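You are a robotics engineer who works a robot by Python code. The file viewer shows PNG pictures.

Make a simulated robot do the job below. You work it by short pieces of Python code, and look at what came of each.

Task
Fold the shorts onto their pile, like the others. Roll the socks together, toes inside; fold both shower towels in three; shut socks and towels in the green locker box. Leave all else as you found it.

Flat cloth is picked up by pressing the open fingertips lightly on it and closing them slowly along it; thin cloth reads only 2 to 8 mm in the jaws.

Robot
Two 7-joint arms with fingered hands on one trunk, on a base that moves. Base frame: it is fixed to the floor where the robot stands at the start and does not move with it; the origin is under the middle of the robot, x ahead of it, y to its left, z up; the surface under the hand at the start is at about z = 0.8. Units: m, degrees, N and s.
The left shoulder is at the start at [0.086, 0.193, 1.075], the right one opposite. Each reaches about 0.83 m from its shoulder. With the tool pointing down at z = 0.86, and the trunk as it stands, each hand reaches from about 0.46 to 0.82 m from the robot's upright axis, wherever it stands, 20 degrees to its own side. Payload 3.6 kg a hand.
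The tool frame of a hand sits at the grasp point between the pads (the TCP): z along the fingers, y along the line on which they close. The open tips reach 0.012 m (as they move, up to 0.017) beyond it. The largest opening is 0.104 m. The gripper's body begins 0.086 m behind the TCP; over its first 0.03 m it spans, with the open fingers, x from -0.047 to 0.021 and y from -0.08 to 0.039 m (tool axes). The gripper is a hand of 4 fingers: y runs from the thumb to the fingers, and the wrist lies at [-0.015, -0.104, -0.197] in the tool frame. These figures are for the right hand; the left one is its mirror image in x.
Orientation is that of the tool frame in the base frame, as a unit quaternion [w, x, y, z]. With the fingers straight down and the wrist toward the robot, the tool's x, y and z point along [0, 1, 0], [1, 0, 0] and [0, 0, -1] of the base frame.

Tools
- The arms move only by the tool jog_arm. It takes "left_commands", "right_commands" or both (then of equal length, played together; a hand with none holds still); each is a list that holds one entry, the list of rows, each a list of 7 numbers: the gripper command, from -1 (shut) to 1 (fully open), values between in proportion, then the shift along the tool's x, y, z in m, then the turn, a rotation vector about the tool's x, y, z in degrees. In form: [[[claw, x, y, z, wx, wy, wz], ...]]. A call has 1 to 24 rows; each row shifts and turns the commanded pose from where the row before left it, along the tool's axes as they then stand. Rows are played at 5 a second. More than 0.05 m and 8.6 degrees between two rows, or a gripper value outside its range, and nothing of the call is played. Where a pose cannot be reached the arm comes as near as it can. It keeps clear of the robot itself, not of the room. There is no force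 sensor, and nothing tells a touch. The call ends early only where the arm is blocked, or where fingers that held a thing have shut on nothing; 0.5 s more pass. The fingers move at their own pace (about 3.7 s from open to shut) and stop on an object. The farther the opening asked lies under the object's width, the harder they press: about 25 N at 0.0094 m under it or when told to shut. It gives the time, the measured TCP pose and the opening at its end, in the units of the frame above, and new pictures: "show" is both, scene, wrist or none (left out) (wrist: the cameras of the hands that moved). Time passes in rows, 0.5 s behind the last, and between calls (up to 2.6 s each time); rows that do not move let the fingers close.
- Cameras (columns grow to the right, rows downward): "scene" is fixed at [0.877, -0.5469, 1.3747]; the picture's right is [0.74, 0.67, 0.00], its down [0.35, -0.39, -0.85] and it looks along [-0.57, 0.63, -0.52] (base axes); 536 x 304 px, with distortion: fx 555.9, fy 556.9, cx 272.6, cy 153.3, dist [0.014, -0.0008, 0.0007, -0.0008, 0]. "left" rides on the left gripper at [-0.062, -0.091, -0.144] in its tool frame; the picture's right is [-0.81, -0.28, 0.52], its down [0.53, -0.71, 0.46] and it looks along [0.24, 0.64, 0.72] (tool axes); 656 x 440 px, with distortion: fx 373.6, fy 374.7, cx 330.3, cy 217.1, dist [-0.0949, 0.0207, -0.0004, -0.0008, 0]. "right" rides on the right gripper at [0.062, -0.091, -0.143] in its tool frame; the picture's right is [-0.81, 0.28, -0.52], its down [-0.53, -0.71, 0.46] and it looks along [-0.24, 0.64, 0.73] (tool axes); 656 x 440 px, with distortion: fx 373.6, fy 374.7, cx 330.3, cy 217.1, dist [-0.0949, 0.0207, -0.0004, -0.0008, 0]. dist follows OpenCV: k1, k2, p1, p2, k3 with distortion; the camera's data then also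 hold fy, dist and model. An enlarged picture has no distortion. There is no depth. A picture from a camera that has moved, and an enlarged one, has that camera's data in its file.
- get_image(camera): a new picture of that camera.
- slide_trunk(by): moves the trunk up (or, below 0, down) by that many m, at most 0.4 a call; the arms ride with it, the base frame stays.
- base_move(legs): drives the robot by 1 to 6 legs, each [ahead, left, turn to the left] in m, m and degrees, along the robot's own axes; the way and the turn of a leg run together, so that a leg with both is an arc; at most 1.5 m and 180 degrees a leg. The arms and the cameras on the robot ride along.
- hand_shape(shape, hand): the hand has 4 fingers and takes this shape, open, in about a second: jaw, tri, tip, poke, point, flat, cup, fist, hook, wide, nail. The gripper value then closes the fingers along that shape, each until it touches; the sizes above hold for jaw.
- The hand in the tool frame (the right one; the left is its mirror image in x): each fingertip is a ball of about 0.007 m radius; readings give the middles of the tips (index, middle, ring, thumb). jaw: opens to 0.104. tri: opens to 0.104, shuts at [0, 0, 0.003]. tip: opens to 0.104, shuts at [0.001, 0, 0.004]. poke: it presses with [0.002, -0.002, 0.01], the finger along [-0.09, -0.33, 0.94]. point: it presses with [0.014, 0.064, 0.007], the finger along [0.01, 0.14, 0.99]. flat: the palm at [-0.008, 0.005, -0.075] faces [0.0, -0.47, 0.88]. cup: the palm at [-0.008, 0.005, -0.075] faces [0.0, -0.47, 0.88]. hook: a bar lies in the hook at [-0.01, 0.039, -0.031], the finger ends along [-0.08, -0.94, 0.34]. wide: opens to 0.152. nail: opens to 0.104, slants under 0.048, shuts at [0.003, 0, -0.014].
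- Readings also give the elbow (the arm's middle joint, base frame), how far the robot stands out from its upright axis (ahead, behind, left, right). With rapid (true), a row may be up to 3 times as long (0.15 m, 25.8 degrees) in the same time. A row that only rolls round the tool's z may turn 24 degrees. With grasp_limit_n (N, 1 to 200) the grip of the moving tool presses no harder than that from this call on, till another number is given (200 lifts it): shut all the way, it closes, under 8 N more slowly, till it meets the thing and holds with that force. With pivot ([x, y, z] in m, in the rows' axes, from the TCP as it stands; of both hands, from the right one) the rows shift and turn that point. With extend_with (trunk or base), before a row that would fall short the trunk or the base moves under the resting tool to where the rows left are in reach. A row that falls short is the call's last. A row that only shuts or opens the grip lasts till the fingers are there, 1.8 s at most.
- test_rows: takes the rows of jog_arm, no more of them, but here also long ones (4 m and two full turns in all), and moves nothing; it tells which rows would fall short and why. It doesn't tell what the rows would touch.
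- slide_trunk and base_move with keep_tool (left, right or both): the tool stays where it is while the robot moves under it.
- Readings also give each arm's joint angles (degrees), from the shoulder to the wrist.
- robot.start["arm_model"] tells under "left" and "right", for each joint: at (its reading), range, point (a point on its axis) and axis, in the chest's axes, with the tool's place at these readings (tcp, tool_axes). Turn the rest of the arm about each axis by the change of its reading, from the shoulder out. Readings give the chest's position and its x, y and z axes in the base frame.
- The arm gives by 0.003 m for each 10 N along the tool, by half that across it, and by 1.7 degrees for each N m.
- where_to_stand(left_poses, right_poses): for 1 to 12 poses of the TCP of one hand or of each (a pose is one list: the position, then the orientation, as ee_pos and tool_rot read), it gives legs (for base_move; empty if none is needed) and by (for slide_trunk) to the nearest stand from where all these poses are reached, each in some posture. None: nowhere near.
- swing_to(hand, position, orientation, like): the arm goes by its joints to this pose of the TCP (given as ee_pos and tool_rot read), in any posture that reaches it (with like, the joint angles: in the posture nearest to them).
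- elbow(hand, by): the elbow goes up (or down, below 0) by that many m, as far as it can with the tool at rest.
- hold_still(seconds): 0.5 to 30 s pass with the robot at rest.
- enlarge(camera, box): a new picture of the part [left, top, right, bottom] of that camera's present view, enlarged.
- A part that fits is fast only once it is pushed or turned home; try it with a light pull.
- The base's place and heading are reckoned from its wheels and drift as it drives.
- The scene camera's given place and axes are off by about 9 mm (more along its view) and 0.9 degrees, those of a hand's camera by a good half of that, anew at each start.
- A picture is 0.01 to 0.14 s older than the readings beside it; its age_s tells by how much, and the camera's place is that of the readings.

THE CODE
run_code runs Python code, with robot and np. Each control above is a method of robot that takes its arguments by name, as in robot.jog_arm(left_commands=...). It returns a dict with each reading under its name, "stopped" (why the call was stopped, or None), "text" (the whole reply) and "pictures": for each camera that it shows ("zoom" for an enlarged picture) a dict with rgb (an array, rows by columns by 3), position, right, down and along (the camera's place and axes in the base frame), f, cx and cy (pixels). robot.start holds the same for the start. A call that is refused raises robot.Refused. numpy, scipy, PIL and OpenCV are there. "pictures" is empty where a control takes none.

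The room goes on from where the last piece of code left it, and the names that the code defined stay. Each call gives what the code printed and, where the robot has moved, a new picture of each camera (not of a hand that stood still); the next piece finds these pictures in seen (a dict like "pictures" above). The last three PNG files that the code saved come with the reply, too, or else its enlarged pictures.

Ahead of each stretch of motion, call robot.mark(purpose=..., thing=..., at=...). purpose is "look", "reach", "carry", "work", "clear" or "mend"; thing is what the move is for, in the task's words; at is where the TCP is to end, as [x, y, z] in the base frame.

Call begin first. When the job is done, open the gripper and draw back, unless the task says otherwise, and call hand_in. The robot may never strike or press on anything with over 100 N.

Request:
begin()

```text
The code runs in /workdir/runs/start0.
time_s: 0.0
left_ee_pos: [0.5338, 0.0258, 1.108]
left_tool_rot: [0.0, 0.707, 0.707, 0.0]
left_grip_width: 0.1037
left_shape: jaw
left_fingertips: [[-0.0065, 0.0581, 0.0033], [0.011, 0.0591, 0.0043], [0.0284, 0.0598, 0.0001], [0.0005, -0.0586, 0.0024]]
left_joint angles: [150.0, 25.5, -79.9, 97.3, 80.8, -96.5, 70.4]
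left_elbow: [0.348, 0.301, 1.209]
right_ee_pos: [0.4319, -0.3902, 1.0634]
right_tool_rot: [0.001, 0.708, 0.706, 0.001]
right_grip_width: 0.1037
right_shape: jaw
right_fingertips: [[0.0056, 0.0577, 0.0025], [-0.0109, 0.0593, 0.0036], [-0.0278, 0.0587, -0.0004], [0.0003, -0.0581, 0.002]]
right_joint angles: [60.7, 116.6, -8.5, 115.3, 107.6, -62.2, 21.4]
right_elbow: [0.05, -0.473, 1.21]
trunk travel left (down, up): [-0.305, 0.231]
robot x, y, heading: [0.0002, -0.0002, 0.0]
stands out: [0.61, 0.28, 0.37, 0.55]
chest position: [0.0692, 0.0, 1.0866]
chest axes: [[0.8291, 0.0, -0.5591], [0.0, 1.0, 0.0], [0.5591, 0.0, 0.8291]]
at 0 s; pictures: scene, right, left
```

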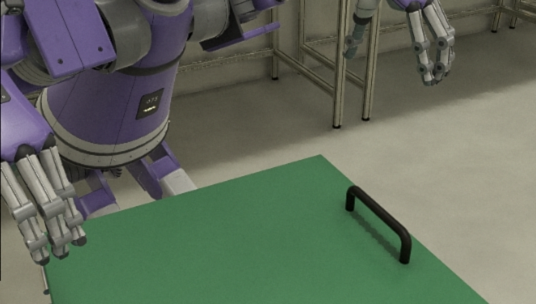

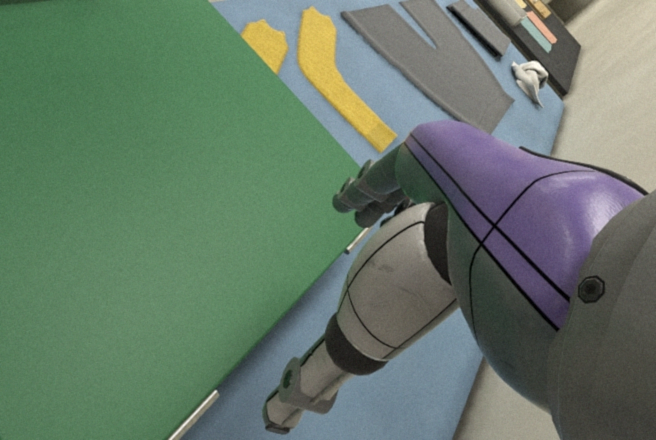

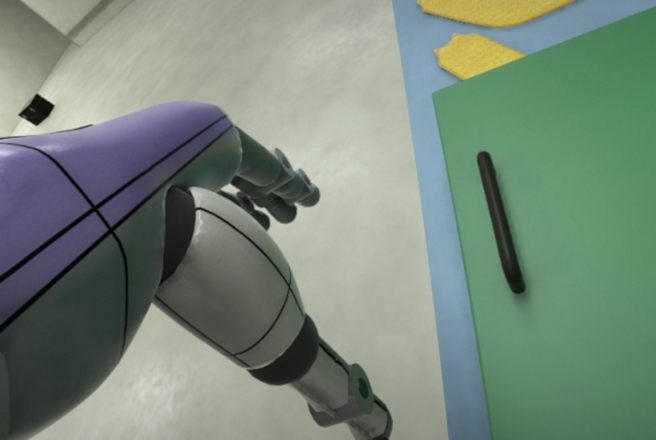

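```python
import numpy as np, cv2
from PIL import Image
print(robot.start.keys())
for k,v in robot.start['pictures'].items():
    print(k,{kk:(vv if kk!='rgb' else vv.shape) for kk,vv in v.items()})
print(robot.start['arm_model'])
print(robot.start['text'])
for k,v in robot.start['pictures'].items():
    im=Image.fromarray(v['rgb']); im.resize((im.width*2,im.height*2),Image.LANCZOS).save(f's_{k}.png')
print([m for m in dir(robot) if not m.startswith('_')])
```

```text
dict_keys(['stopped', 'text', 'time_s', 'left_ee_pos', 'left_tool_rot', 'left_grip_width', 'left_shape', 'left_fingertips', 'left_joint angles', 'left_elbow', 'right_ee_pos', 'right_tool_rot', 'right_grip_width', 'right_shape', 'right_fingertips', 'right_joint angles', 'right_elbow', 'trunk travel left (down, up)', 'robot x, y, heading', 'stands out', 'chest position', 'chest axes', 'pictures', 'arm_model'])
scene {'position': array([ 0.877 , -0.5469,  1.3747]), 'right': array([0.7402, 0.6724, 0.    ]), 'down': array([ 0.3502, -0.3856, -0.8536]), 'along': array([-0.574 ,  0.6319, -0.5209]), 'f': 555.9, 'cx': 272.6, 'cy': 153.3, 'fy': 556.9, 'dist': array([ 0.014 , -0.0008,  0.0007, -0.0008,  0.    ]), 'model': 'radial', 'age_s': 0.038, 'rgb': (304, 536, 3)}
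right {'position': array([ 0.3404, -0.3276,  1.2073]), 'right': array([ 0.2743, -0.8106,  0.5175]), 'down': array([-0.7129, -0.5326, -0.4563]), 'along': array([ 0.6454, -0.2437, -0.7239]), 'f': 373.6, 'cx': 330.3, 'cy': 217.1, 'fy': 374.7, 'dist': array([-0.0949,  0.0207, -0.0004, -0.0008,  0.    ]), 'model': 'radial', 'age_s': 0.035, 'rgb': (440, 656, 3)}
left {'position': array([ 0.4429, -0.0361,  1.2521]), 'right': array([-0.2738, -0.8111, -0.517 ]), 'down': array([-0.7142,  0.5314, -0.4555]), 'along': array([ 0.6441,  0.2445, -0.7248]), 'f': 373.6, 'cx': 330.3, 'cy': 217.1, 'fy': 374.7, 'dist': array([-0.0949,  0.0207, -0.0004, -0.0008,  0.    ]), 'model': 'radial', 'age_s': 0.04, 'rgb': (440, 656, 3)}
{'left': {'at': [150.01, 25.54, -79.89, 97.35, 80.81, -96.47, 70.42], 'range': [[-66.0, 170.0], [-23.0, 147.0], [-147.0, 147.0], [2.0, 144.0], [-164.0, 164.0], [-115.0, 115.0], [-172.0, 172.0]], 'point': [[0.02, 0.1246, 0.0], [0.02, 0.1926, 0.0], [0.0622, 0.233, 0.0731], [0.1624, 0.3012, 0.2571], [0.1759, 0.2241, 0.3138], [0.1763, 0.0408, 0.3827], [0.2283, 0.0408, 0.3648]], 'axis': [[0.0, -1.0, 0.0], [-0.8661, 0.0, 0.4998], [-0.451, -0.4312, -0.7815], [0.8905, -0.1584, -0.4265], [-0.002, 0.9361, -0.3518], [-0.3069, -0.3353, -0.8907], [-0.9454, 0.0001, 0.3258]], 'slides': [False, False, False, False, False, False, False], 'tcp': [0.3731, 0.0258, 0.2775], 'tool_axes': [[0.0, 1.0, -0.0002], [0.8292, 0.0001, 0.559], [0.559, -0.0001, -0.8292]]}, 'right': {'at': [60.7, 116.64, -8.46, 115.26, 107.58, -62.23, 21.44], 'range': [[-66.0, 170.0], [-23.0, 147.0], [-147.0, 147.0], [2.0, 144.0], [-164.0, 164.0], [-115.0, 115.0], [-172.0, 172.0]], 'point': [[0.02, -0.1246, 0.0], [0.02, -0.1926, 0.0], [-0.0166, -0.2763, 0.0205], [-0.0845, -0.4734, 0.0917], [-0.0221, -0.4681, 0.1654], [0.1166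, -0.4051, 0.2884], [0.1686, -0.4052, 0.2706]], 'axis': [[0.0, -1.0, 0.0], [-0.4894, 0.0, -0.8721], [-0.391, -0.8938, 0.2194], [-0.6991, 0.4435, 0.5609], [0.7083, 0.3218, 0.6283], [0.1176, -0.9314, 0.3446], [0.9459, -0.0007, -0.3245]], 'slides': [False, False, False, False, False, False, False], 'tcp': [0.3136, -0.3902, 0.1835], 'tool_axes': [[0.0012, 1.0, 0.0013], [0.8284, -0.0017, 0.5601], [0.5601, 0.0005, -0.8284]]}}
time_s: 0.0
left_ee_pos: [0.5338, 0.0258, 1.108]
left_tool_rot: [0.0, 0.707, 0.707, 0.0]
left_grip_width: 0.1037
left_shape: jaw
left_fingertips: [[-0.0065, 0.0581, 0.0033], [0.011, 0.0591, 0.0043], [0.0284, 0.0598, 0.0001], [0.0005, -0.0586, 0.0024]]
left_joint angles: [150.0, 25.5, -79.9, 97.3, 80.8, -96.5, 70.4]
left_elbow: [0.348, 0.301, 1.209]
right_ee_pos: [0.4319, -0.3902, 1.0634]
right_tool_rot: [0.001, 0.708, 0.706, 0.001]
right_grip_width: 0.1037
right_shape: jaw
right_fingertips: [[0.0056, 0.0577, 0.0025], [-0.0109, 0.0593, 0.0036], [-0.0278, 0.0587, -0.0004], [0.0003, -0.0581, 0.002]]
right_joint angles: [60.7, 116.6, -8.5, 115.3, 107.6, -62.2, 21.4]
right_elbow: [0.05, -0.473, 1.21]
trunk travel left (down, up): [-0.305, 0.231]
robot x, y, heading: [0.0002, -0.0002, 0.0]
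stands out: [0.61, 0.28, 0.37, 0.55]
chest position: [0.0692, 0.0, 1.0866]
chest axes: [[0.8291, 0.0, -0.5591], [0.0, 1.0, 0.0], [0.5591, 0.0, 0.8291]]
['Refused', 'start']
at 0 s; pictures: s_scene.png, s_right.png, s_left.png
```

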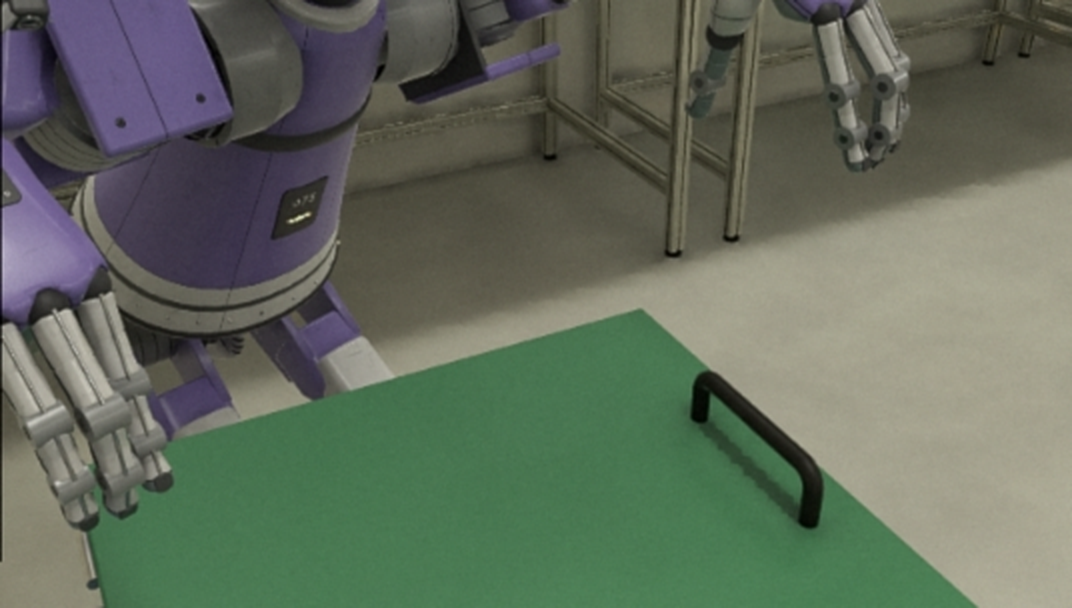

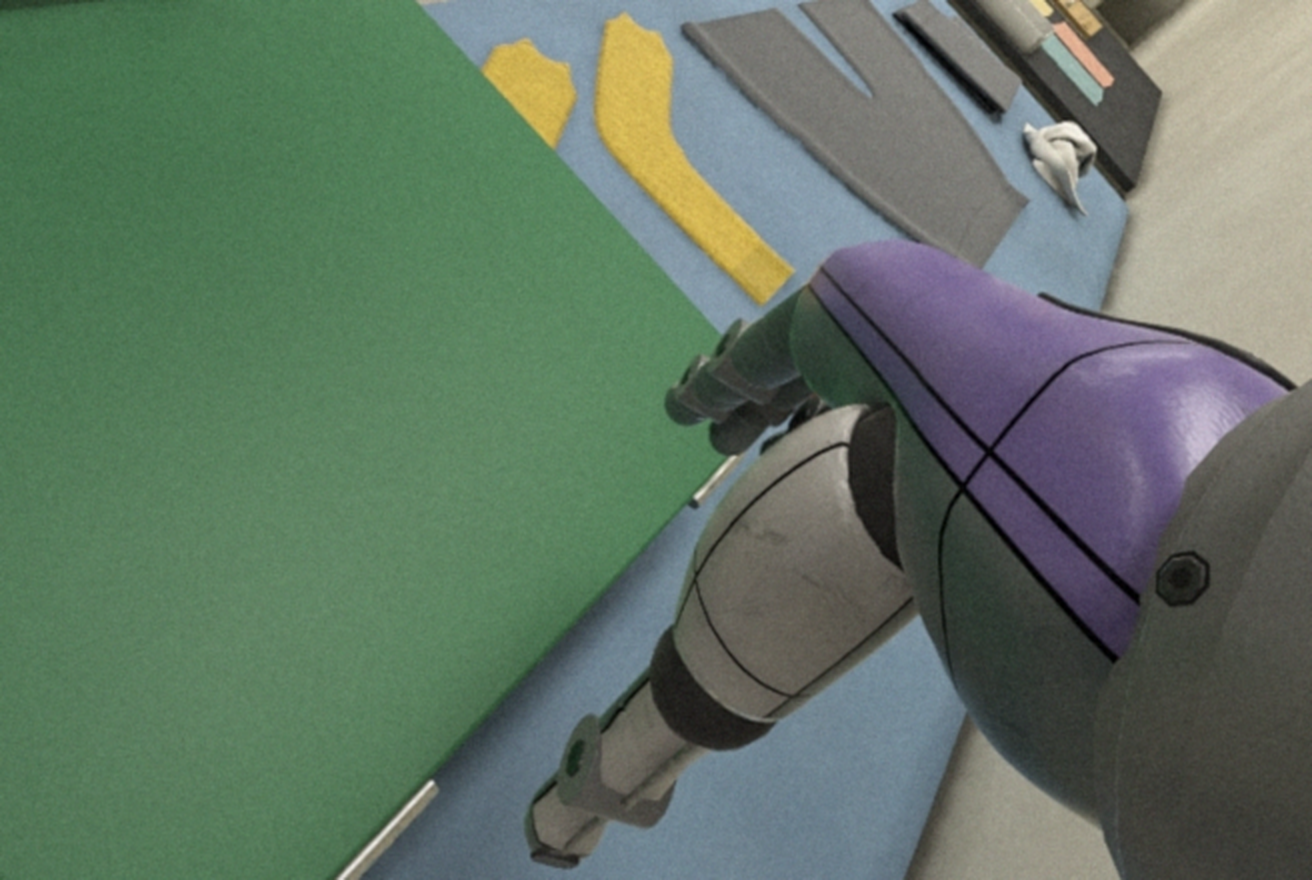

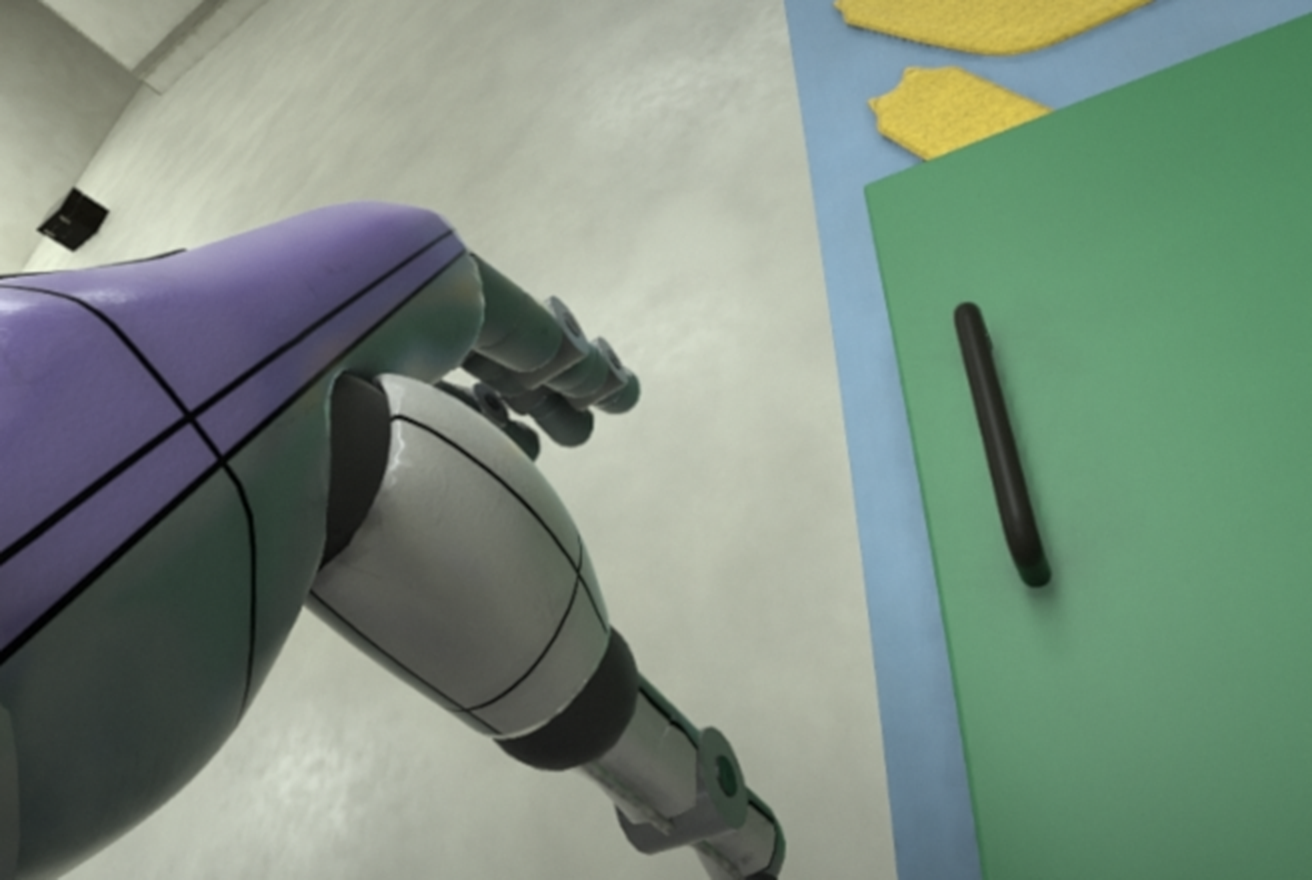

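```python
src = r'''
import numpy as np, cv2
from PIL import Image, ImageDraw
from scipy.spatial.transform import Rotation as Rot, Slerp
def Kd(p):
    K=np.array([[p['f'],0,p['cx']],[0,p.get('fy',p['f']),p['cy']],[0,0,1.]])
    d=np.array(p.get('dist',np.zeros(5)),float) if p.get('dist') is not None else np.zeros(5)
    return K,d
def Rc(p):
    R=np.stack([p['right'],p['down'],p['along']],1).astype(float)
    u,s,vt=np.linalg.svd(R); return u@vt
def ray(p,uv):
    K,d=Kd(p)
    n=cv2.undistortPointsIter(np.array(uv,float).reshape(-1,1,2),K,d,None,None,(cv2.TERM_CRITERIA_COUNT|cv2.TERM_CRITERIA_EPS,50,1e-9)).reshape(-1,2)
    v=np.c_[n,np.ones(len(n))]@Rc(p).T
    v/=np.linalg.norm(v,axis=1,keepdims=True)
    return v if np.ndim(uv)>1 else v[0]
def onz(p,uv,z):
    v=ray(p,uv); o=np.array(p['position'],float)
    t=(z-o[2])/v[...,2]
    return o+v*np.asarray(t)[...,None]
def proj(p,X):
    X=np.array(X,float); s=X.shape
    c=(X.reshape(-1,3)-p['position'])@Rc(p)
    K,d=Kd(p)
    zz=np.where(c[:,2]>1e-4,c[:,2],np.nan)
    x=c[:,0]/zz;y=c[:,1]/zz;r2=x*x+y*y
    k=1+d[0]*r2+d[1]*r2*r2+d[4]*r2**3
    xd=x*k+2*d[2]*x*y+d[3]*(r2+2*x*x); yd=y*k+d[2]*(r2+2*y*y)+2*d[3]*x*y
    uv=np.c_[K[0,0]*xd+K[0,2],K[1,1]*yd+K[1,2]]
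    uv[~(r2<2.2)]=np.nan
    return uv.reshape(s[:-1]+(2,))
def tri(obs):
    A=np.zeros((3,3));b=np.zeros(3);L=[]
    for p,uv in obs:
        v=ray(p,uv);o=np.array(p['position']);M=np.eye(3)-np.outer(v,v);A+=M;b+=M@o;L.append((M,o))
    X=np.linalg.solve(A,b)
    return X,[float(np.linalg.norm(M@(X-o))) for M,o in L]
def ortho(p,z,xr,yr,res=0.002,grid=0.1,name=None):
    # picture: up = +x, left = +y
    xs=np.arange(xr[1],xr[0],-res);ys=np.arange(yr[1],yr[0],-res)
    X,Y=np.meshgrid(xs,ys,indexing='ij')
    uv=proj(p,np.stack([X,Y,np.full_like(X,z)],-1))
    uv=np.nan_to_num(uv,nan=-100).astype(np.float32)
    im=cv2.remap(p['rgb'],uv[...,0],uv[...,1],cv2.INTER_CUBIC)
    if grid:
        im=im.copy()
        for gx in np.arange(np.ceil(xr[0]/grid)*grid,xr[1],grid):
            r=int(round((xr[1]-gx)/res)); ov=im.copy(); cv2.line(ov,(0,r),(im.shape[1],r),(255,255,255),1); im=cv2.addWeighted(ov,.35,im,.65,0); cv2.putText(im,f'{gx:.2f}',(2,r-2),0,0.4,(255,60,60),1)
        for gy in np.arange(np.ceil(yr[0]/grid)*grid,yr[1],grid):
            c=int(round((yr[1]-gy)/res)); ov=im.copy(); cv2.line(ov,(c,0),(c,im.shape[0]),(255,255,255),1); im=cv2.addWeighted(ov,.35,im,.65,0); cv2.putText(im,f'{gy:.2f}',(c+2,12),0,0.4,(255,60,60),1)
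    if name: Image.fromarray(im).save(name)
    return im
def big(p,name,s=2,box=None):
    im=Image.fromarray(p['rgb'])
    if box: im=im.crop(box)
    im.resize((int(im.width*s),int(im.height*s)),Image.LANCZOS).save(name)
'''
open('geo.py','w').write(src); exec(src)
np.set_printoptions(precision=4,suppress=True)
S0=robot.start['pictures']
print('handle far foot/top', tri([(S0['scene'],(405,262)),(S0['left'],(491,175))]))
print('handle near foot', tri([(S0['scene'],(350,209)),(S0['left'],(519,290))]))
for z in (0.95,0.98,1.0):
    print(z,'scene corner',onz(S0['scene'],(321,154.5),z),'left corner',onz(S0['left'],(432.5,93),z),'right edge',onz(S0['right'],(208,0),z),onz(S0['right'],(360,165),z))
ortho(S0['right'],0.8,(0.2,3.0),(-1.2,0.4),0.003,0.2,'o1.png')
ortho(S0['left'],0.8,(0.2,1.6),(-0.8,0.6),0.002,0.1,'o2.png')
z=robot.enlarge(camera='right',box=[420,0,600,130])
big(z['pictures']['zoom'],'z.png',1.5)
```

```text
handle far foot/top (array([ 0.6626, -0.0935,  0.9342]), [0.006035774997028623, 0.006035774997028777])
handle near foot (array([ 0.5546, -0.0523,  0.9324]), [0.007459496822366296, 0.00745949682236617])
0.95 scene corner [0.4636 0.0134 0.95  ] left corner [ 0.7844 -0.1039  0.95  ] right edge [ 0.7447 -0.182   0.95  ] [ 0.659  -0.4249  0.95  ]
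0.98 scene corner [ 0.4928 -0.0262  0.98  ] left corner [ 0.7505 -0.0972  0.98  ] right edge [ 0.6976 -0.199   0.98  ] [ 0.6219 -0.4136  0.98  ]
1.0 scene corner [ 0.5123 -0.0526  1.    ] left corner [ 0.7279 -0.0927  1.    ] right edge [ 0.6662 -0.2103  1.    ] [ 0.5971 -0.406   1.    ]
at 0 s; pictures: o1.png, o2.png, z.png
```

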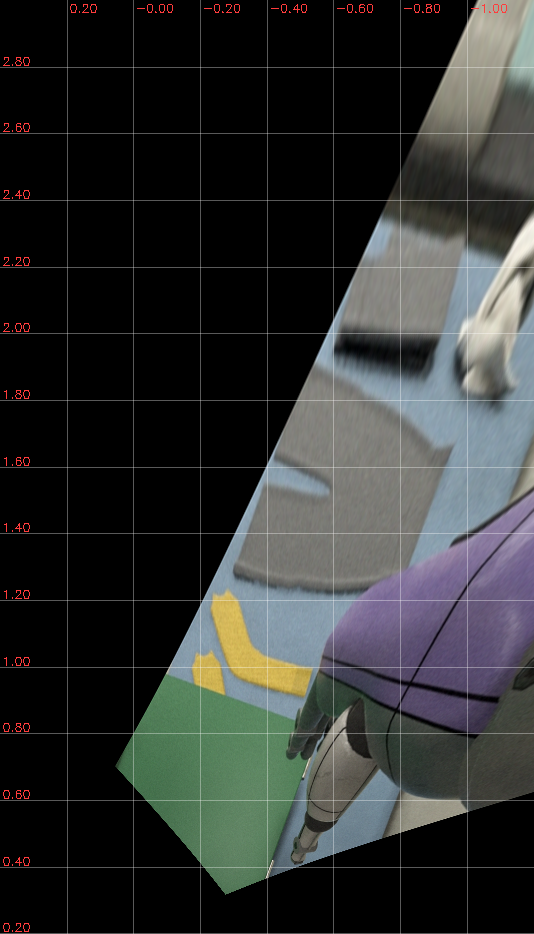

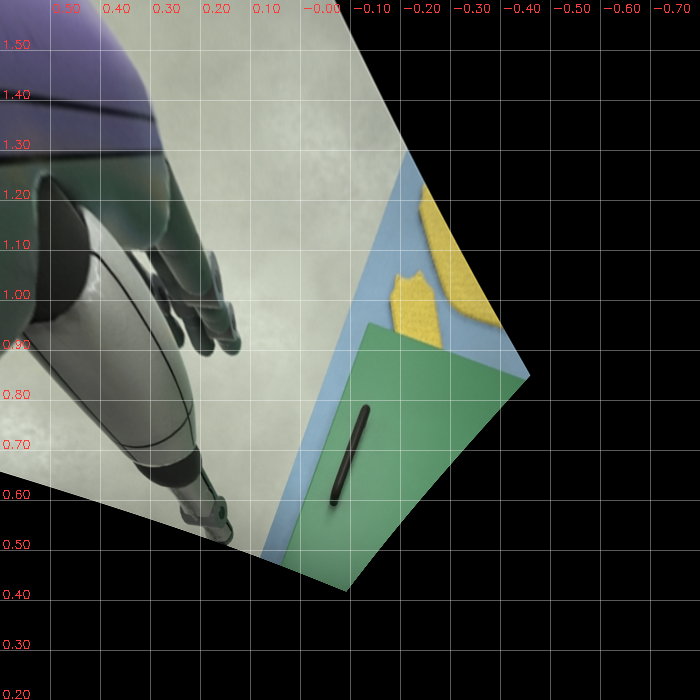

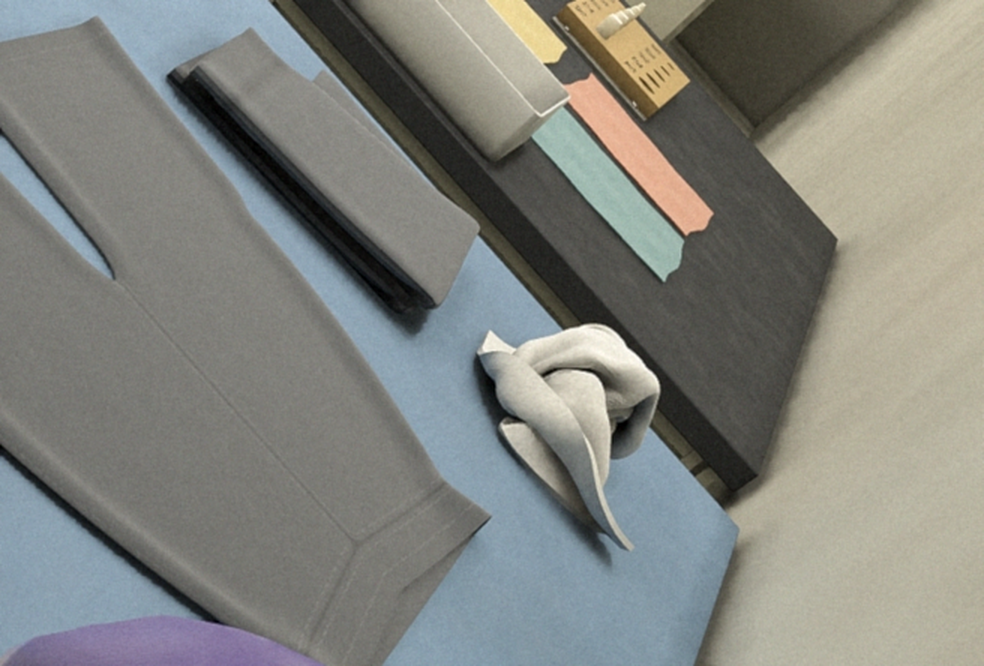

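```python
z=robot.enlarge(camera='right',box=[470,0,590,80]); big(z['pictures']['zoom'],'z1.png',1.5)
z=robot.enlarge(camera='right',box=[200,0,460,170]); big(z['pictures']['zoom'],'z2.png',1.5)
z=robot.enlarge(camera='left',box=[0,0,330,220]); big(z['pictures']['zoom'],'z3.png',1.5)
```

```text
at 0 s; pictures: z1.png, z2.png, z3.png
```

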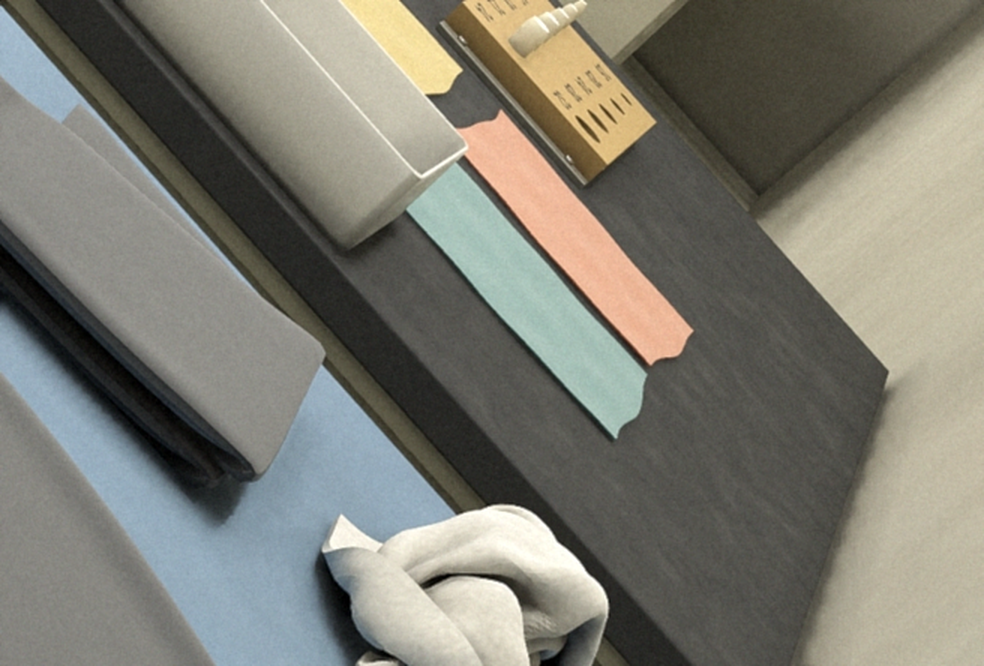

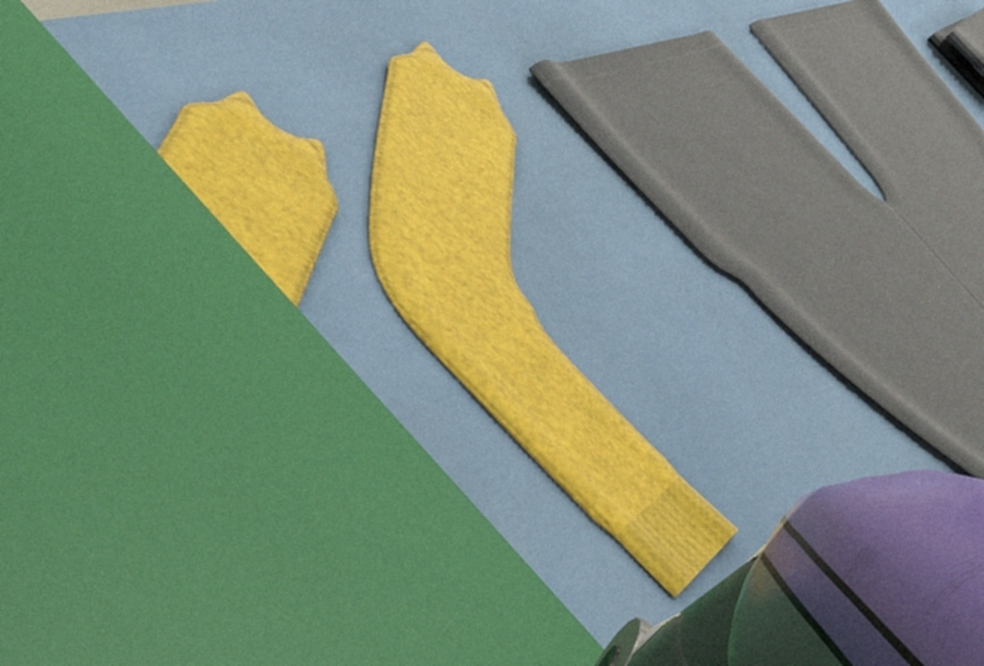

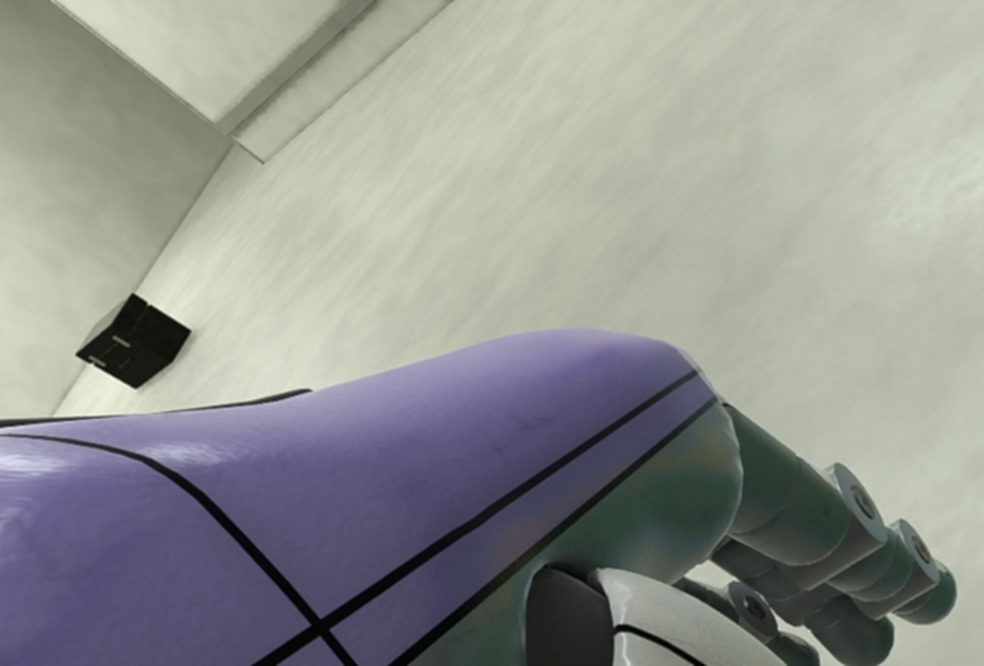

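```python
zl=robot.enlarge(camera='left',box=[380,0,560,120])['pictures']['zoom']; big(zl,'z1.png',1.5)
zr=robot.enlarge(camera='right',box=[195,0,345,100])['pictures']['zoom']; big(zr,'z2.png',1.5)
print({k:v for k,v in zl.items() if k!='rgb'}, zl['rgb'].shape)
zs=robot.enlarge(camera='scene',box=[0,0,536,304])['pictures']['zoom']; print(zs['rgb'].shape)
```

```text
{'position': array([ 0.4429, -0.0361,  1.2521]), 'right': array([-0.2738, -0.8111, -0.517 ]), 'down': array([-0.7142,  0.5314, -0.4555]), 'along': array([ 0.6441,  0.2445, -0.7248]), 'f': 1240.3, 'cx': -163.1, 'cy': 767.6, 'age_s': 0.04} (444, 656, 3)
(306, 536, 3)
at 0 s; pictures: z1.png, z2.png
```

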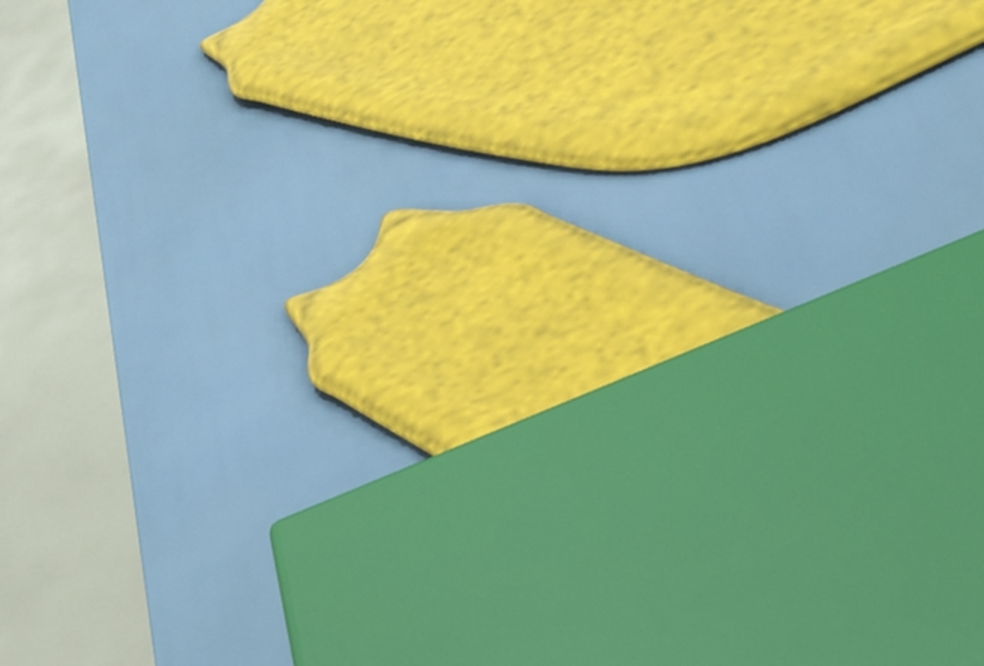

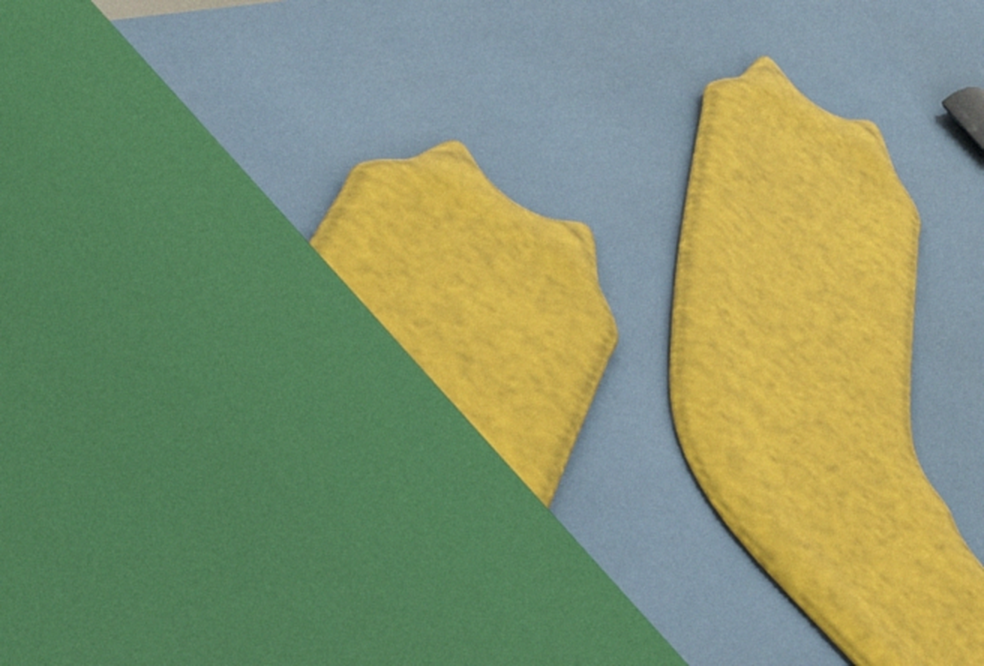

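```python
prs=[((288,303),(458,142)),((387,212),(587,225)),((520,205),(617,338)),((314,384),(357,165)),((203,44),(765,58)),((234,94),(707,86))]
for a,b in prs:
    print(tri([(zl,np.array(a)/1.5),(zr,np.array(b)/1.5)]))
for z in (0.75,0.8):
    print('table edge L',onz(S0['left'],[(392,0),(448,438)],z))
    print('table edge R',onz(S0['right'],[(563,103),(551,155),(483,358),(453,438)],z))
    print('far edge',onz(S0['right'],[(563,103),(475,0)],z))
    print('dark table',onz(S0['right'],[(566,96),(581,46),(555,10)],z))
z=.935
print('box',onz(S0['left'],[(432.5,93),(490,438),(655,7)],z), onz(S0['right'],[(208,0),(360,165),(220,388),(168,438),(347,252)],z), onz(S0['scene'],[(321,154.5),(487,303),(88,220),(52,303)],z))
```

```text
(array([ 1.0418, -0.1903,  0.8023]), [0.002510550441588005, 0.002510550441588144])
(array([ 1.0486, -0.2345,  0.8035]), [0.002837612019208254, 0.002837612019208064])
(array([ 1.0086, -0.2629,  0.8026]), [0.002885137529644076, 0.002885137529644235])
(array([ 0.9949, -0.1764,  0.8033]), [0.002281325050045386, 0.0022813250500455145])
(array([ 1.2135, -0.2407,  0.8048]), [0.0029906461684335193, 0.0029906461684331537])
(array([ 1.1685, -0.2328,  0.8051]), [0.003054923086707189, 0.003054923086706939])
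table edge L [[ 1.3958 -0.2339  0.75  ]
 [ 0.4916  0.094   0.75  ]]
table edge R [[ 2.338  -1.4732  0.75  ]
 [ 1.6442 -1.2319  0.75  ]
 [ 0.665  -0.8581  0.75  ]
 [ 0.5064 -0.7977  0.75  ]]
far edge [[ 2.338  -1.4732  0.75  ]
 [ 2.633  -0.8093  0.75  ]]
dark table [[ 2.4984 -1.5395  0.75  ]
 [ 4.4348 -2.2734  0.75  ]
 [ 4.914  -1.9869  0.75  ]]
table edge L [[ 1.3009 -0.2142  0.8   ]
 [ 0.4868  0.0811  0.8   ]]
table edge R [[ 2.1196 -1.3479  0.8   ]
 [ 1.5017 -1.133   0.8   ]
 [ 0.6296 -0.8001  0.8   ]
 [ 0.4883 -0.7463  0.8   ]]
far edge [[ 2.1196 -1.3479  0.8   ]
 [ 2.3824 -0.7566  0.8   ]]
dark table [[ 2.2625 -1.407   0.8   ]
 [ 3.9872 -2.0606  0.8   ]
 [ 4.4139 -1.8055  0.8   ]]
box [[ 0.8014 -0.1073  0.935 ]
 [ 0.4627  0.0174  0.935 ]
 [ 0.7206 -0.3257  0.935 ]] [[ 0.7683 -0.1736  0.935 ]
 [ 0.6776 -0.4306  0.935 ]
 [ 0.3971 -0.3892  0.935 ]
 [ 0.3576 -0.3723  0.935 ]
 [ 0.557  -0.4484  0.935 ]] [[ 0.449   0.0331  0.935 ]
 [ 0.7624 -0.0851  0.935 ]
 [ 0.3282 -0.2905  0.935 ]
 [ 0.4236 -0.3925  0.935 ]]
at 0 s; pictures: none, as the robot has not moved
```

```python
src2 = r'''
TH=np.radians(-110.0)
RT=Rot.from_euler('z',TH).as_matrix()   # table frame -> base frame (X into the table, Y to the left along it)
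def toT(p): return np.asarray(p,float)@RT
def toB(p): return np.asarray(p,float)@RT.T
def picT(p):
    q=dict(p)
    for k in ('position','right','down','along'): q[k]=toT(p[k])
    return q
def q2R(q): return Rot.from_quat([q[1],q[2],q[3],q[0]]).as_matrix()
def R2q(R):
    q=Rot.from_matrix(R).as_quat(); return [float(q[3]),float(q[0]),float(q[1]),float(q[2])]
'''
open('geo2.py','w').write(src2); exec(src2)
print('rack feet',onz(S0['scene'],[(337,127),(367,119),(275,79),(495,32)],0.0))
P={k:picT(v) for k,v in S0.items()}
a=ortho(P['right'],0.8,(-0.5,0.8),(0.2,4.6),0.004,0.2)
b=ortho(P['left'],0.8,(-0.5,0.8),(0.2,4.6),0.004,0.2)
Image.fromarray(np.vstack([a,b])).save('o1.png')
a=ortho(P['right'],0.8,(-0.3,0.6),(0.7,2.5),0.0015,0.1,'o2.png')
a=ortho(P['left'],0.0,(-3.5,0.6),(-0.5,5),0.006,0.5,'o3.png')
```

```text
rack feet [[-0.5669  1.5355  0.    ]
 [-0.5022  1.7128  0.    ]
 [-1.2087  1.7709  0.    ]
 [-0.5767  3.49    0.    ]]
at 0 s; pictures: o1.png, o2.png, o3.png
```

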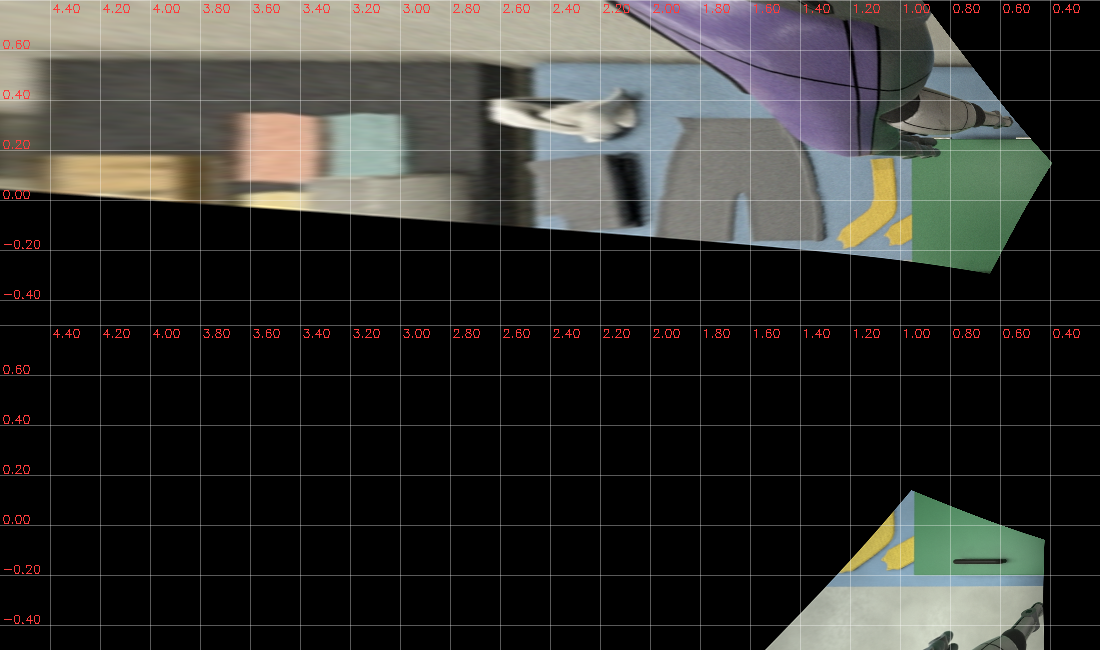

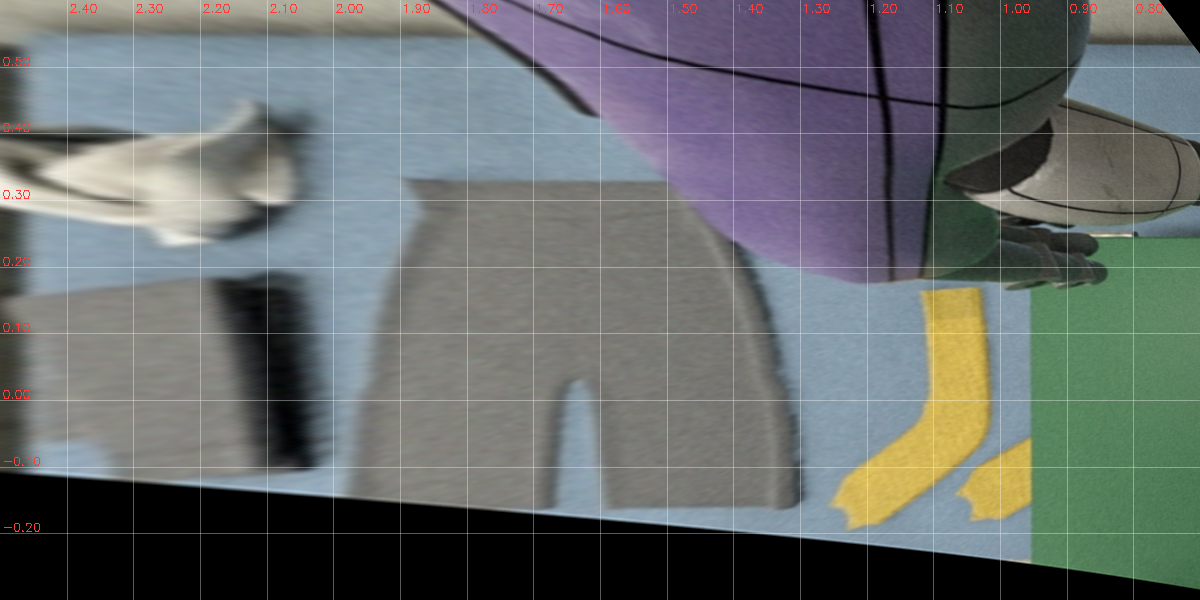

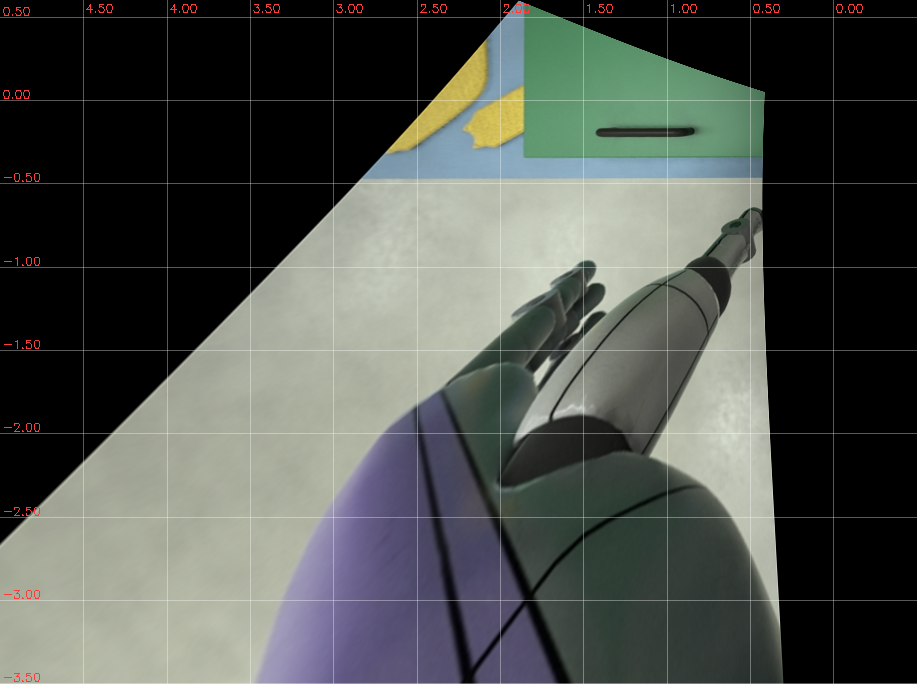

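```python
src3 = r'''
from scipy.optimize import least_squares
AM=robot.start['arm_model']
def rodr(a,t):
    a=np.asarray(a,float); a=a/np.linalg.norm(a)
    K=np.array([[0,-a[2],a[1]],[a[2],0,-a[0]],[-a[1],a[0],0]])
    return np.eye(3)+np.sin(t)*K+(1-np.cos(t))*K@K
def fk(h,q,pts=False):
    m=AM[h]; R=np.eye(3); t=np.zeros(3); P=[];A=[]
    for i in range(7):
        p=np.array(m['point'][i]); P.append(R@p+t); A.append(R@np.array(m['axis'][i]))
        Ri=rodr(m['axis'][i],np.radians(q[i]-m['at'][i]))
        t=t+R@(p-Ri@p); R=R@Ri
    pos=R@np.array(m['tcp'])+t; Rt=R@np.array(m['tool_axes']).T
    return (pos,Rt,np.array(P),np.array(A)) if pts else (pos,Rt)
def ik(h,pos,R,q0,it=60,marg=3):
    # pos,R in chest axes
    rg=np.array(AM[h]['range']); lo=rg[:,0]+marg; hi=rg[:,1]-marg
    q=np.clip(np.array(q0,float),lo,hi)
    for k in range(it):
        p,Rt,P,A=fk(h,q,True)
        e=np.r_[pos-p,0.25*Rot.from_matrix(R@Rt.T).as_rotvec()]
        if np.linalg.norm(e)<3e-4: break
        J=np.vstack([np.cross(A,p-P).T,0.25*A.T])
        act=np.ones(7,bool)
        for _ in range(3):
            Ja=J*act
            dq=Ja.T@np.linalg.solve(Ja@Ja.T+1e-4*np.eye(6),e)
            bad=((q<=lo+1e-6)&(dq<0))|((q>=hi-1e-6)&(dq>0))
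            if not bad.any(): break
            act&=~bad
        dq=np.degrees(dq); m=np.abs(dq).max()
        if m>15: dq*=15/m
        q=np.clip(q+dq,lo,hi)
    return q,float(np.linalg.norm(e))
R0=np.array([[0,1,0],[1,0,0],[0,0,-1.]])  # fingers down, wrist toward the robot (in robot/table axes)
def Rz(d): return Rot.from_euler('z',d,degrees=True).as_matrix()
def Ry(d): return Rot.from_euler('y',d,degrees=True).as_matrix()
def Rx(d): return Rot.from_euler('x',d,degrees=True).as_matrix()
def ori(yaw=0,pitch=0,roll=0):
    # yaw about vertical; pitch>0 tips the fingers forward (away from the wrist side); roll about the closing line
    return Rz(yaw)@Ry(-pitch)@Rx(roll)@R0
'''
open('geo3.py','w').write(src3); exec(src3)
st=robot.start
Cp=np.array(st['chest position']); CR=np.array(st['chest axes']).T
for h in ('left','right'):
    p,R=fk(h,st[h+'_joint angles']); print(CR@p+Cp, st[h+'_ee_pos'], CR@R)
def poseB(p,R): return list(map(float,toB(p)))+R2q(RT@R)
print(robot.where_to_stand(left_poses=[poseB([0.30,1.48,0.815],ori()),poseB([0.30,1.80,0.815],ori())],right_poses=[poseB([-0.13,1.36,0.815],ori()),poseB([-0.13,1.93,0.815],ori())])['text'])
# reach map with the present chest
import time
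for yaw,pitch in ((0,0),(0,20),(-45,0),(-90,0),(45,0)):
    print('left hand yaw',yaw,'pitch',pitch)
    for x in np.arange(0.9,0.24,-0.05):
        s=''
        for y in np.arange(0.7,-0.51,-0.1):
            best=1
            for q0 in (st['left_joint angles'],[60,60,-30,60,60,-60,0],[30,30,0,90,0,-60,0]):
                q,e=ik('left',CR.T@(np.array([x,y,0.815])-Cp),CR.T@ori(yaw,pitch),q0,40)
                best=min(best,e)
                if best<1e-3:break
            s+=' #' if best<1e-3 else ' .'
        print(f'{x:.2f}',s)
```

```text
[0.5338 0.0258 1.108 ] [0.5338, 0.0258, 1.108] [[-0.0004  1.     -0.0005]
 [ 1.      0.0004  0.0006]
 [ 0.0005 -0.0005 -1.    ]]
[ 0.4318 -0.3899  1.0629] [0.4319, -0.3902, 1.0634] [[ 0.0004  1.      0.0007]
 [ 1.     -0.0004  0.0011]
 [ 0.001   0.0007 -1.    ]]
legs: None
by: None
left hand yaw 0 pitch 0
0.90  . . . . . . . . . . . . .
0.85  . . . . . . . . . . . . .
0.80  . . . . . . . . . . . . .
0.75  . . . . # # # # . . . . .
0.70  . . . # # # # # # . . . .
0.65  . . # # # # # # # . . . .
0.60  . # # # # # # # # # . . .
0.55  . # # # # # # # # # . . .
0.50  . # # # # # # # # # . . .
0.45  # # # # # # # # # # . . .
0.40  # # # # . . . # # # . . .
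0.35  # # # # . . . . # # . . .
0.30  # # # # . . . . # . . . .
0.25  # # # . . . . . # . . . .
left hand yaw 0 pitch 20
0.90  . . . . . . . . . . . . .
0.85  . . . . . . . . . . . . .
0.80  . . . # # # # # . . . . .
0.75  . . . # # # # # # . . . .
0.70  . . # # # # # # # . . . .
0.65  . # # # # # # # # # . . .
0.60  . # # # # # # # # # . . .
0.55  . # # # # # # # # # . . .
0.50  # # # # # # # # # # . . .
0.45  # # # # # . . # # # . . .
0.40  # # # # . . . # # # . . .
0.35  # # # # . . . . # # . . .
0.30  # # # . . . . . # . . . .
0.25  # # # . . . . . # . . . .
left hand yaw -45 pitch 0
0.90  . . . . . . . . . . . . .
0.85  . . . . . . . . . . . . .
0.80  . . . . . . . . . . . . .
0.75  . . . . . . . . . . . . .
0.70  . . . . # # # # # . . . .
0.65  . . . # # # # # # # . . .
0.60  . . # # # # # # # # . . .
0.55  . . # # # # # # # # . . .
0.50  . . # # # # # # # # # . .
0.45  . # # # # # # # # # # . .
0.40  . # # # # # # # # # # . .
0.35  . # # # # . . . # # # . .
0.30  . # # # . . . . # # . . .
0.25  # # # # . . . . . # . . .
left hand yaw -90 pitch 0
0.90  . . . . . . . . . . . . .
0.85  . . . . . . . . . . . . .
0.80  . . . . . . . . . . . . .
0.75  . . . . . . . . . . . . .
0.70  . . . . . . . . . . . . .
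0.65  . . . . . # # # . . . . .
0.60  . . . . # # # # # . . . .
0.55  . . . # # # # # # # . . .
0.50  . . # # # # # # # # . . .
0.45  . . # # # # # # # # # . .
0.40  . . # # # # # # # # # . .
0.35  . # # # # # # # # # # . .
0.30  . # # # # # . . # # # . .
0.25  . # # # # . . . # # # . .
left hand yaw 45 pitch 0
0.90  . . . . . . . . . . . . .
0.85  . . . . . . . . . . . . .
0.80  . . . . . . . . . . . . .
0.75  . . . # # # # . . . . . .
0.70  . . # # # # # # . . . . .
0.65  . # # # # # # # . . . . .
0.60  . # # # # # # # # . . . .
0.55  # # # # # # # # # . . . .
0.50  # # # # # # # # # . . . .
0.45  # # # # # # # # # . . . .
0.40  # # # # . . # # # . . . .
0.35  # # # . . . . # # . . . .
0.30  # # # . . . . . . . . . .
0.25  # # # . . . . . . . . . .
at 0 s; pictures: scene
```

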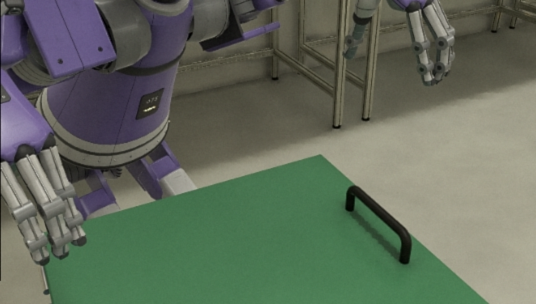

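```python
src4 = r'''
STATE={'r':robot.start}
def upd(r):
    STATE['r']=r
    if r.get('stopped'): print('STOPPED:',r['stopped'])
    return r
def baseT():
    x,y,h=STATE['r']['robot x, y, heading']; p=toT([x,y,0]); return np.array([p[0],p[1],(h+110+180)%360-180])
def leg(a,b):
    th=np.radians(b[2]-a[2]); d=Rz(-a[2])[:2,:2]@(np.array(b[:2])-np.array(a[:2]))
    if abs(th)<1e-4: v=d
    else:
        V=np.array([[np.sin(th),-(1-np.cos(th))],[1-np.cos(th),np.sin(th)]])/th; v=np.linalg.solve(V,d)
    return [float(v[0]),float(v[1]),float(np.degrees(th))]
def drive(*wps,**kw):
    a=baseT(); L=[]
    for b in wps: L.append(leg(a,b)); a=np.array(b,float)
    r=upd(robot.base_move(legs=L,**kw)); print('legs',np.round(L,3).tolist(),'base',baseT()); return r
def tcp(h):
    r=STATE['r']; return toT(r[h+'_ee_pos']), RT.T@q2R(r[h+'_tool_rot'])
def mark(purpose,thing,at): robot.mark(purpose=purpose,thing=thing,at=[float(v) for v in toB(at)])
def cam(c): return picT(robot.get_image(camera=c)['pictures'][c])
def zoom(c,box): return picT(robot.enlarge(camera=c,box=[int(b) for b in box])['pictures']['zoom'])
def status():
    r=STATE['r']; print('t',r['time_s'],'base',baseT(),'chest',toT(r['chest position']),'trunk',r['trunk travel left (down, up)'])
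    for h in ('left','right'):
        p,R=tcp(h); print(h,p,'z',R[:,2],'y',R[:,1],'w',r[h+'_grip_width'],'q',r[h+'_joint angles'],'elb',toT(r[h+'_elbow']))
'''
open('geo4.py','w').write(src4); exec(src4)
mark('reach','shorts',[-0.14,1.67,1.108])
r=drive((-0.76,0.10,72))
status()
```

```text
legs [[0.115, 0.772, -38.0]] base [-0.7592  0.098  72.1   ]
t 7.1 base [-0.7592  0.098  72.1   ] chest [-0.7424  0.1626  1.0866] trunk [-0.305, 0.231]
left [-0.6246  0.6127  1.108 ] z [ 0.  0. -1.] y [0.3056 0.9522 0.    ] w 0.1037 q [150.0, 25.5, -79.9, 97.3, 80.8, -96.5, 70.4] elb [-0.9436  0.5196  1.209 ]
right [-0.2599  0.3882  1.0636] z [ 0.0014  0.0014 -1.    ] y [0.3073 0.9516 0.0018] w 0.1037 q [60.7, 116.6, -8.5, 115.3, 107.6, -62.2, 21.4] elb [-0.2967 -0.0005  1.21  ]
at 7 s; pictures: scene, right, left
```

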